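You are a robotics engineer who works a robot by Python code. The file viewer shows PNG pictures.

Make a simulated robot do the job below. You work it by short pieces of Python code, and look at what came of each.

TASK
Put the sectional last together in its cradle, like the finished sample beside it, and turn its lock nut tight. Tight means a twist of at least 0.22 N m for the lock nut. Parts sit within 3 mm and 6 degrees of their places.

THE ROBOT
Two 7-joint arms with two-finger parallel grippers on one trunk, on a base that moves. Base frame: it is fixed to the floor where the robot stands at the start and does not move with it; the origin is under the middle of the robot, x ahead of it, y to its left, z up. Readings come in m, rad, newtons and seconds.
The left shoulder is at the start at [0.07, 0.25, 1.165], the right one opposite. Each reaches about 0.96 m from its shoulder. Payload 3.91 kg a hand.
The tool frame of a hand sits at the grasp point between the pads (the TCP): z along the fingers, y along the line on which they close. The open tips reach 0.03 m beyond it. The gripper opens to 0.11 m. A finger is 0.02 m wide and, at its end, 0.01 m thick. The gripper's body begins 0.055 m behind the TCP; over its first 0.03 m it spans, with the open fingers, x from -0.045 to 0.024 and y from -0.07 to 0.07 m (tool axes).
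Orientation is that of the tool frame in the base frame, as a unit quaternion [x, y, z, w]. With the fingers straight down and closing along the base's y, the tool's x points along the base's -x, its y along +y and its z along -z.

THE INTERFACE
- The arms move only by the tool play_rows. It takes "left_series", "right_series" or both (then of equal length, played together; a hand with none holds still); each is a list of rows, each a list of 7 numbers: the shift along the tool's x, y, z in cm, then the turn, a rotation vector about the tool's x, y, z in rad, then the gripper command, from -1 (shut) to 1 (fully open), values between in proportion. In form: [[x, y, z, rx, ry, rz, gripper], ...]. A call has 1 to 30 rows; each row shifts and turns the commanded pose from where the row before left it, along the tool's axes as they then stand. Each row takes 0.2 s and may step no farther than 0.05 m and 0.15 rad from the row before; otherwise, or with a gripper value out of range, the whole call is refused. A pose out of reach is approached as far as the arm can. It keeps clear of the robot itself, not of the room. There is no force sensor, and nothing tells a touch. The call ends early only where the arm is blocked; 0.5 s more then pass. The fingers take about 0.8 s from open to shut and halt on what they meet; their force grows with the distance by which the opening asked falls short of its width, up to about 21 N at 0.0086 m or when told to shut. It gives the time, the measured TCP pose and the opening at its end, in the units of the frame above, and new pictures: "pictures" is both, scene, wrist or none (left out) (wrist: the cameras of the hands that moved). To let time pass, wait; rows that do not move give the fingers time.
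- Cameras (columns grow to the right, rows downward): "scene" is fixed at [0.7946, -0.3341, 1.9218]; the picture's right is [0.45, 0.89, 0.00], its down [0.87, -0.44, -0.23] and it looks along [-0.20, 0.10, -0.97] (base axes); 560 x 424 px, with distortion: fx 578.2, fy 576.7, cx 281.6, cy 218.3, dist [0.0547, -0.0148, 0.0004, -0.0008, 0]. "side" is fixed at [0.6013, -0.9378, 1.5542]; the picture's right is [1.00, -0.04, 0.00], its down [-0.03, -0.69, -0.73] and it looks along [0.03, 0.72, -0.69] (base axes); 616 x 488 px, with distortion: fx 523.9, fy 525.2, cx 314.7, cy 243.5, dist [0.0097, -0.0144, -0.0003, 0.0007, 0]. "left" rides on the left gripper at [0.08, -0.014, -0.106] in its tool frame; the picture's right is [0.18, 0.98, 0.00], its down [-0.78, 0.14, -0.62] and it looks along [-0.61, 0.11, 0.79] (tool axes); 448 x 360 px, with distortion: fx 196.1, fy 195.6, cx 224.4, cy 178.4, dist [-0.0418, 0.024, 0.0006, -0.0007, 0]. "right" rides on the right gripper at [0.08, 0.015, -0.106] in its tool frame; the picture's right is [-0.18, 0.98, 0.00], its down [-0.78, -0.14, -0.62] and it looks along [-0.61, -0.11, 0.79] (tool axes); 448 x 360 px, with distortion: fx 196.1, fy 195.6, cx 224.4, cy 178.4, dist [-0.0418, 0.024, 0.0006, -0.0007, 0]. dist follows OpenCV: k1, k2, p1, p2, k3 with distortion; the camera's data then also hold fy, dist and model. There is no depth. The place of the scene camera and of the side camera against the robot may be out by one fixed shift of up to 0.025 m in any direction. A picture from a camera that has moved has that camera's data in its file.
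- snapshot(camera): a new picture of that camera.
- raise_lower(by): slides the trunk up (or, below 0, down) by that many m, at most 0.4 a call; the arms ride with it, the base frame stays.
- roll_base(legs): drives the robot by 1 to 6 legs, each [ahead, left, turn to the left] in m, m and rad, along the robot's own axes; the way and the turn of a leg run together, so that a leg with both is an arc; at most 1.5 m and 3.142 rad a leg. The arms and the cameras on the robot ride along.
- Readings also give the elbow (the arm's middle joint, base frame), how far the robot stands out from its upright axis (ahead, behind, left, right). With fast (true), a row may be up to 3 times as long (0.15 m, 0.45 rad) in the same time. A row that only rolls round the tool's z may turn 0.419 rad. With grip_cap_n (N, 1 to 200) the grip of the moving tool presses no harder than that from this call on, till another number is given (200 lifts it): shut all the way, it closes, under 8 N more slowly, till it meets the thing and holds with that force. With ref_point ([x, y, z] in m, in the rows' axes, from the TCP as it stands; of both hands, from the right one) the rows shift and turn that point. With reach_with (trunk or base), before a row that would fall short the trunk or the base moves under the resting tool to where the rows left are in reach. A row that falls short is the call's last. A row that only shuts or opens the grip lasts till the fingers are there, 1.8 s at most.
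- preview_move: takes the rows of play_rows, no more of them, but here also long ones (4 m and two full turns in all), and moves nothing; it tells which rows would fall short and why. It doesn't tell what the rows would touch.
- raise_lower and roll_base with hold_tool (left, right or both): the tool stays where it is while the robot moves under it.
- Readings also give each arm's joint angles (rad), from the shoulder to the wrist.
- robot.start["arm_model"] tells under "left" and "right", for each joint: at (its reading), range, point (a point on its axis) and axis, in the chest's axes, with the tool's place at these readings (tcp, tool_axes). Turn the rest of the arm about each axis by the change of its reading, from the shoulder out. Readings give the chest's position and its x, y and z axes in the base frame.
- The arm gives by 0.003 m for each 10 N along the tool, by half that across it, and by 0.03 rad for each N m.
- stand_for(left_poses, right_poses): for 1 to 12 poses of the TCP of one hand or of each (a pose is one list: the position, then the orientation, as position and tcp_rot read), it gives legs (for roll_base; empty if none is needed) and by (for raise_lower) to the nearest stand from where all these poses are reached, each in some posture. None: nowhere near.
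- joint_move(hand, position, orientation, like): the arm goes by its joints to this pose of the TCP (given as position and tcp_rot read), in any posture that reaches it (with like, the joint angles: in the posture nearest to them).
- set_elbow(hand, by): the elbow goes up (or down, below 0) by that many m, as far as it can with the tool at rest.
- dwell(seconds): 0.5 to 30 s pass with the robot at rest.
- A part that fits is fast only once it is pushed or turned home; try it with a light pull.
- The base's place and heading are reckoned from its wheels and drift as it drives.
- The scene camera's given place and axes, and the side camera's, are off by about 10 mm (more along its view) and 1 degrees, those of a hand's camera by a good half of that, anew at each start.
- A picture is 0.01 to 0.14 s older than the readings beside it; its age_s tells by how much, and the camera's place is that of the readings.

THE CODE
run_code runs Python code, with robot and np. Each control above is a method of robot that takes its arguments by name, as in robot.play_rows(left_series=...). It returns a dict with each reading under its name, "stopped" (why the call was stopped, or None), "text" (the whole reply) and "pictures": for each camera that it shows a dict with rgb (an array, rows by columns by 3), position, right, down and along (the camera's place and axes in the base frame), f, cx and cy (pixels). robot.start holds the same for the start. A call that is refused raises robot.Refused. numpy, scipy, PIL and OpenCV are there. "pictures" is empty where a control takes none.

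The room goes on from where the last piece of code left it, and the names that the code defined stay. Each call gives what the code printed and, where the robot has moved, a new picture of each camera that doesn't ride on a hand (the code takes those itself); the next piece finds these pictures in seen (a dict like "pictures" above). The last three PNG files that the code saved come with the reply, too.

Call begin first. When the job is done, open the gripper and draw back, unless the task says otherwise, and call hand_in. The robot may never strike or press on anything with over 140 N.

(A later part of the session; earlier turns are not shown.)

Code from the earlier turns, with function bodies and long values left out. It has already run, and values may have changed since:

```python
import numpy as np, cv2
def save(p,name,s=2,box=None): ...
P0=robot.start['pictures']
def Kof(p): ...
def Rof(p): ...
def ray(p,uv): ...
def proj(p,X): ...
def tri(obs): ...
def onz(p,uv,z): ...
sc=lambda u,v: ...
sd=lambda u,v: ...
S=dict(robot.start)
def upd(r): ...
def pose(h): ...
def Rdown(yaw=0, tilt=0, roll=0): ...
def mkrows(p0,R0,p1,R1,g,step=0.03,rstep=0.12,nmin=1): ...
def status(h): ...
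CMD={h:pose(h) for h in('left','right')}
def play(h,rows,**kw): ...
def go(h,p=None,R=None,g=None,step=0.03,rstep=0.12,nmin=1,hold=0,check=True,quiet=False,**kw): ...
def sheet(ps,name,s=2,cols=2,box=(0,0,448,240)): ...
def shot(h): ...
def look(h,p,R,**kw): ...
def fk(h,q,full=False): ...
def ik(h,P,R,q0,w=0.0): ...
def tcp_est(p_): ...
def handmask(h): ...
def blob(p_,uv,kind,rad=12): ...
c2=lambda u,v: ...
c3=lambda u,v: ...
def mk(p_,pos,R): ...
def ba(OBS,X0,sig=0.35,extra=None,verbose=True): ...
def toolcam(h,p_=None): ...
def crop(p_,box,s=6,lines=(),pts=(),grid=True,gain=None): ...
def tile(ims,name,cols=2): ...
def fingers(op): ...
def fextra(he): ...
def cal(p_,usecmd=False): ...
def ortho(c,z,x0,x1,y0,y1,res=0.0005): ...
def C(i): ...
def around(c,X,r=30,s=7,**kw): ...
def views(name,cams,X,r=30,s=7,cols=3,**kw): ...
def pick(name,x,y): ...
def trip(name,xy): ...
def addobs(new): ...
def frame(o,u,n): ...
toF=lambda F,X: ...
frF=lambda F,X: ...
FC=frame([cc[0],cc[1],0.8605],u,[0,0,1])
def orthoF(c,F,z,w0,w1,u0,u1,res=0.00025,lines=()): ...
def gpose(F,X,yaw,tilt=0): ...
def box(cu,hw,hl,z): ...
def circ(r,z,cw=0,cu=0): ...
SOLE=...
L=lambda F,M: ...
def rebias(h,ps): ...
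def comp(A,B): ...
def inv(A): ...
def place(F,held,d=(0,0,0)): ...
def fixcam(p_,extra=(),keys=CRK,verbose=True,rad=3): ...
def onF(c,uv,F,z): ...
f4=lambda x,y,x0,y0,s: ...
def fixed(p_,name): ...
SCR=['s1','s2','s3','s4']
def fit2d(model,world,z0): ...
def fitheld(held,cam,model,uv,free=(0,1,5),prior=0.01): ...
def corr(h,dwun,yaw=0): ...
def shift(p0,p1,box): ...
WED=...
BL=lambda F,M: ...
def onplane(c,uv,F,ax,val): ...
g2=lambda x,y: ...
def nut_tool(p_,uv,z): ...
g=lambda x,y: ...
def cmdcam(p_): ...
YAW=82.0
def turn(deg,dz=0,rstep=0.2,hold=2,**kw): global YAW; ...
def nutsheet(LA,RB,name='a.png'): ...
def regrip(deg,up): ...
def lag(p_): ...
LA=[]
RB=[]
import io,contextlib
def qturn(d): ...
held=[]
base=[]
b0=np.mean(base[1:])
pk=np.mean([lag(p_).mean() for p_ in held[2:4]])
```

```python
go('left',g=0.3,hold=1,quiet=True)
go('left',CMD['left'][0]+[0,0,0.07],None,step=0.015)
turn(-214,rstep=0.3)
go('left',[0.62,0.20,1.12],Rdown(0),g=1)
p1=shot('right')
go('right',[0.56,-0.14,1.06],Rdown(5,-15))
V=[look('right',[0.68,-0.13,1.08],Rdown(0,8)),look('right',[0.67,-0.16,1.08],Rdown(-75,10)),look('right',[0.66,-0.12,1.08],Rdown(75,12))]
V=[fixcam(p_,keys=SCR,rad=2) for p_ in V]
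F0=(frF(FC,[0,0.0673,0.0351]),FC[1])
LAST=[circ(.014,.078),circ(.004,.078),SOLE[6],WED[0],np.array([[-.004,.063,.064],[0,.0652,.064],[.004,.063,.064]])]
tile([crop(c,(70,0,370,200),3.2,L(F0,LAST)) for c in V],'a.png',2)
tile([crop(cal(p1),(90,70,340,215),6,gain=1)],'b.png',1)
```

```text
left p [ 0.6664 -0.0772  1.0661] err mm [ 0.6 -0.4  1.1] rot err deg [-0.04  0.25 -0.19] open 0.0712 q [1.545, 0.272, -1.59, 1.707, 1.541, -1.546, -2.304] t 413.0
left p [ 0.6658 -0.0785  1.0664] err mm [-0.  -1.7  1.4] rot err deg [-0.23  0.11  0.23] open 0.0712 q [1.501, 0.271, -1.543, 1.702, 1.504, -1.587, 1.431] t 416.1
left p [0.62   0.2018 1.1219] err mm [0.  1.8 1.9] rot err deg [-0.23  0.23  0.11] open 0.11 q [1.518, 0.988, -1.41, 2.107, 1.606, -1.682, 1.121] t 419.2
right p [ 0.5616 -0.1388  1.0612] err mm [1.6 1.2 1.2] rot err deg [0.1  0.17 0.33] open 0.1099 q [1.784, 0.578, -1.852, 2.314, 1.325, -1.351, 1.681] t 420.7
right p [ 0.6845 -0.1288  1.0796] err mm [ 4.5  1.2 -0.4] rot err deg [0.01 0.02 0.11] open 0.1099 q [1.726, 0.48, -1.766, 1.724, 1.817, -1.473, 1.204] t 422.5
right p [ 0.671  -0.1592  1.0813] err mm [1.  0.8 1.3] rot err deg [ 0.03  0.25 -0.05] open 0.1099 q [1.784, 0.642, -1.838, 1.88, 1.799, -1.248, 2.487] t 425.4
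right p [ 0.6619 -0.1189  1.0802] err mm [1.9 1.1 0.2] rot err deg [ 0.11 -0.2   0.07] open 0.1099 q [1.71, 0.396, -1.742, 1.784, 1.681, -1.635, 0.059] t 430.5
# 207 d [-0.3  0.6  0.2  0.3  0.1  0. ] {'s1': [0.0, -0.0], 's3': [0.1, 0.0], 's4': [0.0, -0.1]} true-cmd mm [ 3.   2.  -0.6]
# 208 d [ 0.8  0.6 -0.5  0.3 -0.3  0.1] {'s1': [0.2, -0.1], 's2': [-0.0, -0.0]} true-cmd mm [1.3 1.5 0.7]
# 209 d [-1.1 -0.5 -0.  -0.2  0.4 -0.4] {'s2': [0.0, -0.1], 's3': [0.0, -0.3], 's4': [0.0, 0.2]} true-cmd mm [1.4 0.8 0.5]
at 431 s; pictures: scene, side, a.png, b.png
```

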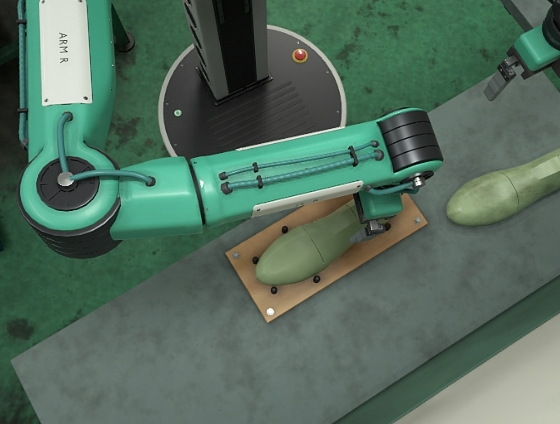

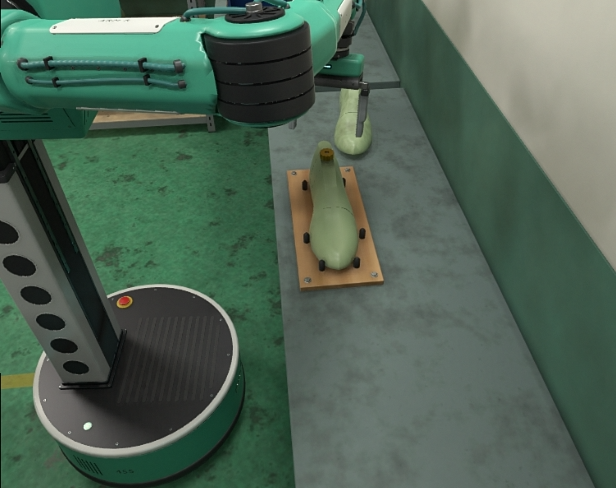

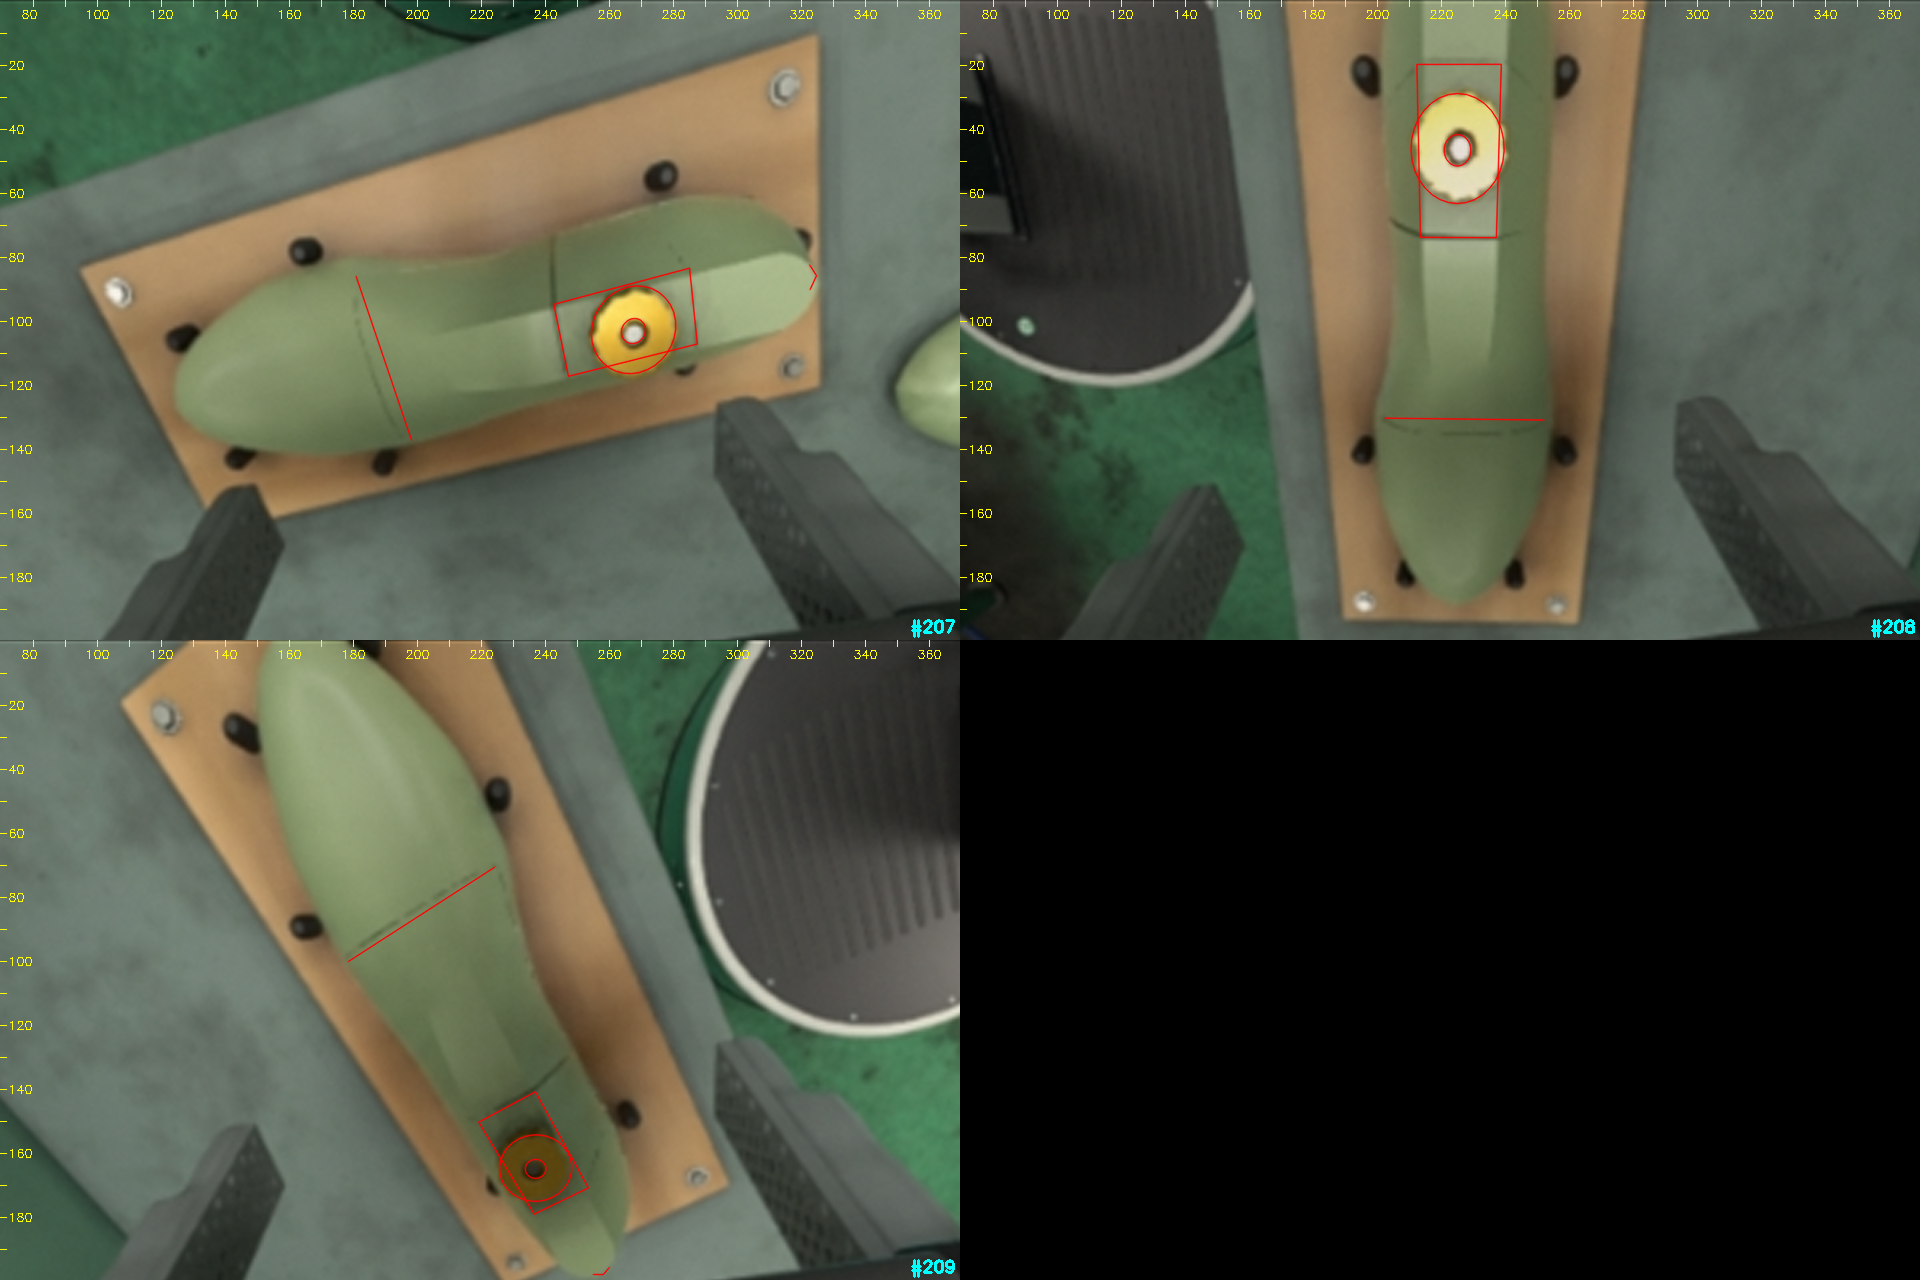

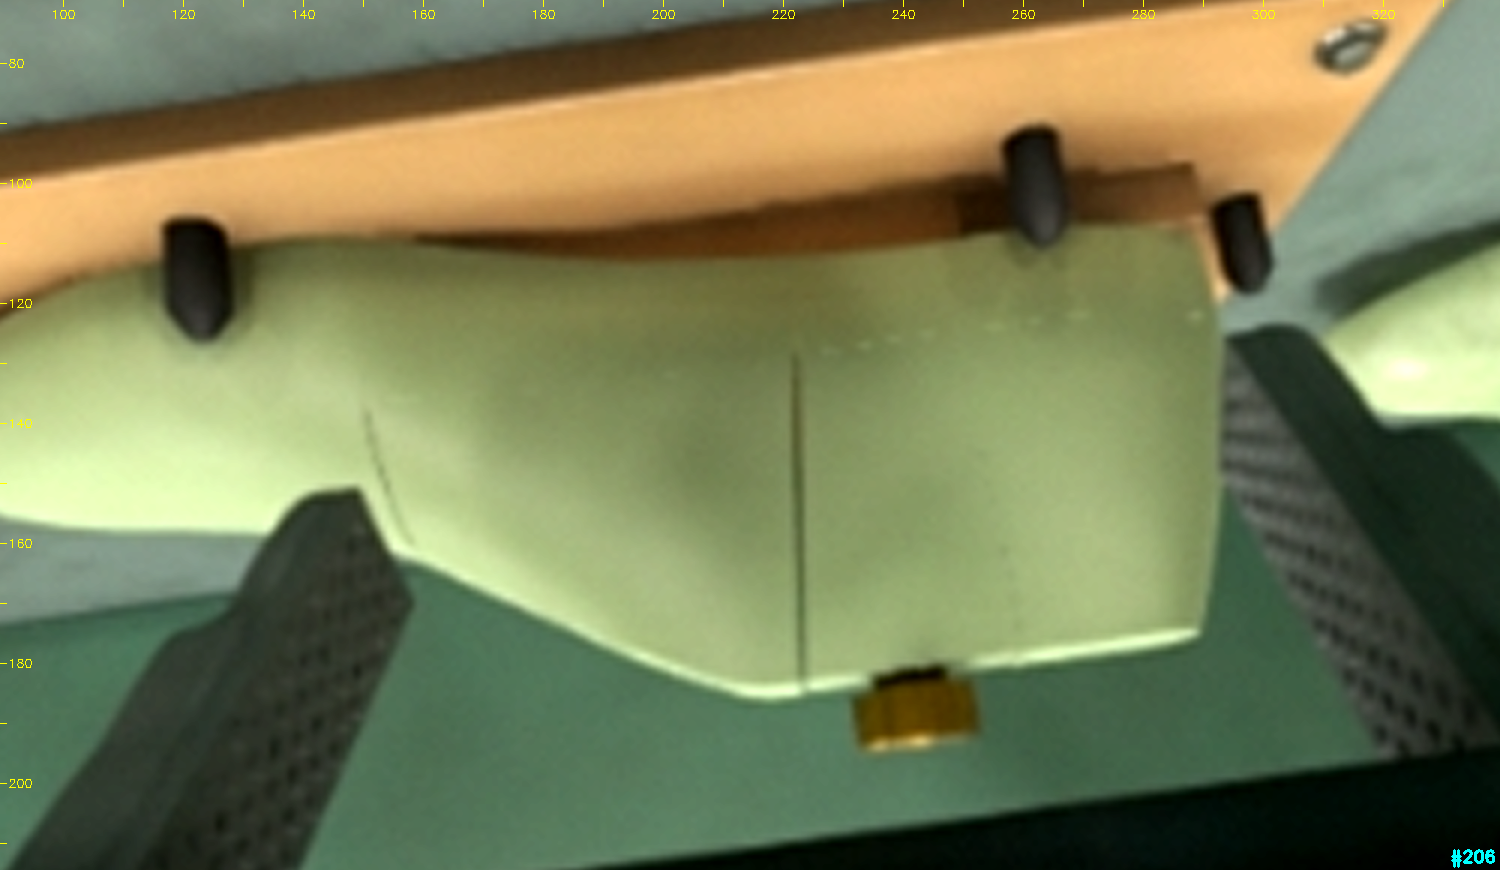

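```python
g=lambda x,y:f4(x,y,70,0,3.2)
nutc,e=tri([(V[0],g(634,333)),(V[1],g(1460-960,148)),(V[2],g(535,1169-640))]);print('nut top centre',toF(F0,nutc)*1000,e)
print('toe',onplane(V[1],g(1457-960,604),F0,1,-0.2134),'heel top tip',onF(V[0],g(813,276),F0,.064)*1000)
go('right',[0.55,-0.40,1.16],Rdown(0))
go('left',[0.55,0.20,1.16],Rdown(0))
upd(robot.dwell(seconds=2))
s1=fixed(shot('scene'),'scene');s2=fixed(shot('side'),'side')
tile([crop(s1,(210,140,560,330),3.4,grid=False),crop(s2,(270,55,420,300),3.4,grid=False)],'a.png',2)
print('sample moved px',shift(P0['scene'],s1,(440,165,540,235)),shift(P0['side'],s2,(330,95,380,160)))
```

```text
nut top centre [ 0.7538  0.524  76.9527] [0.0003, 0.0001, 0.0004]
toe [  -1.369  -213.4      -8.8735] heel top tip [ 0.0198 64.2045 64.    ]
right p [ 0.5482 -0.4006  1.1583] err mm [-1.8 -0.6 -1.7] rot err deg [0. 0. 0.] open 0.1099 q [1.937, 1.323, -1.703, 2.25, 1.778, -1.684, 0.934] t 433.9
left p [0.5503 0.1995 1.1599] err mm [ 0.3 -0.5 -0.1] rot err deg [-0.23  0.23  0.11] open 0.11 q [1.613, 1.059, -1.335, 2.286, 1.77, -1.759, 1.25] t 435.3
sample moved px [-0.09 -0.17] [-0.25 -0.  ]
at 437 s; pictures: scene, side
```

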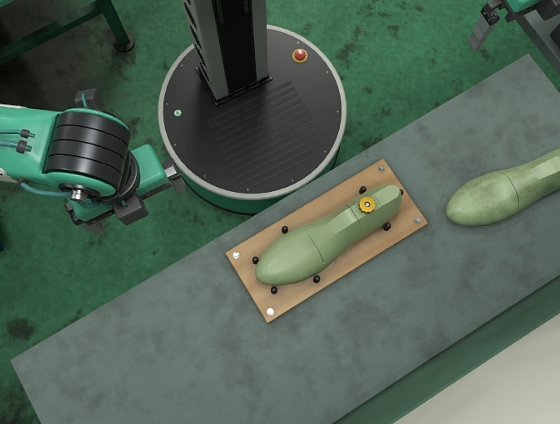

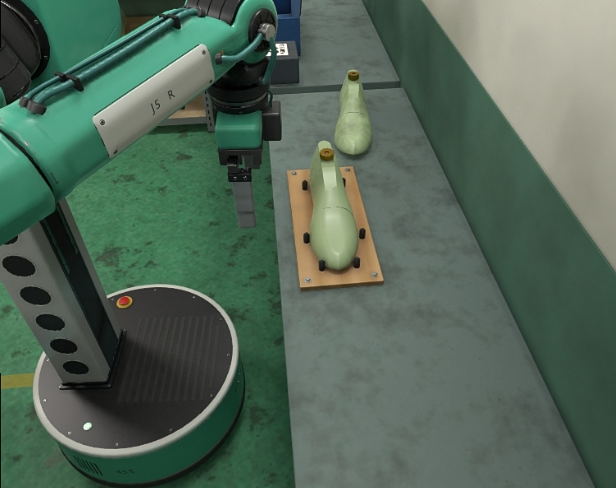

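Request:
hand_in()

```text
Handed in.
```

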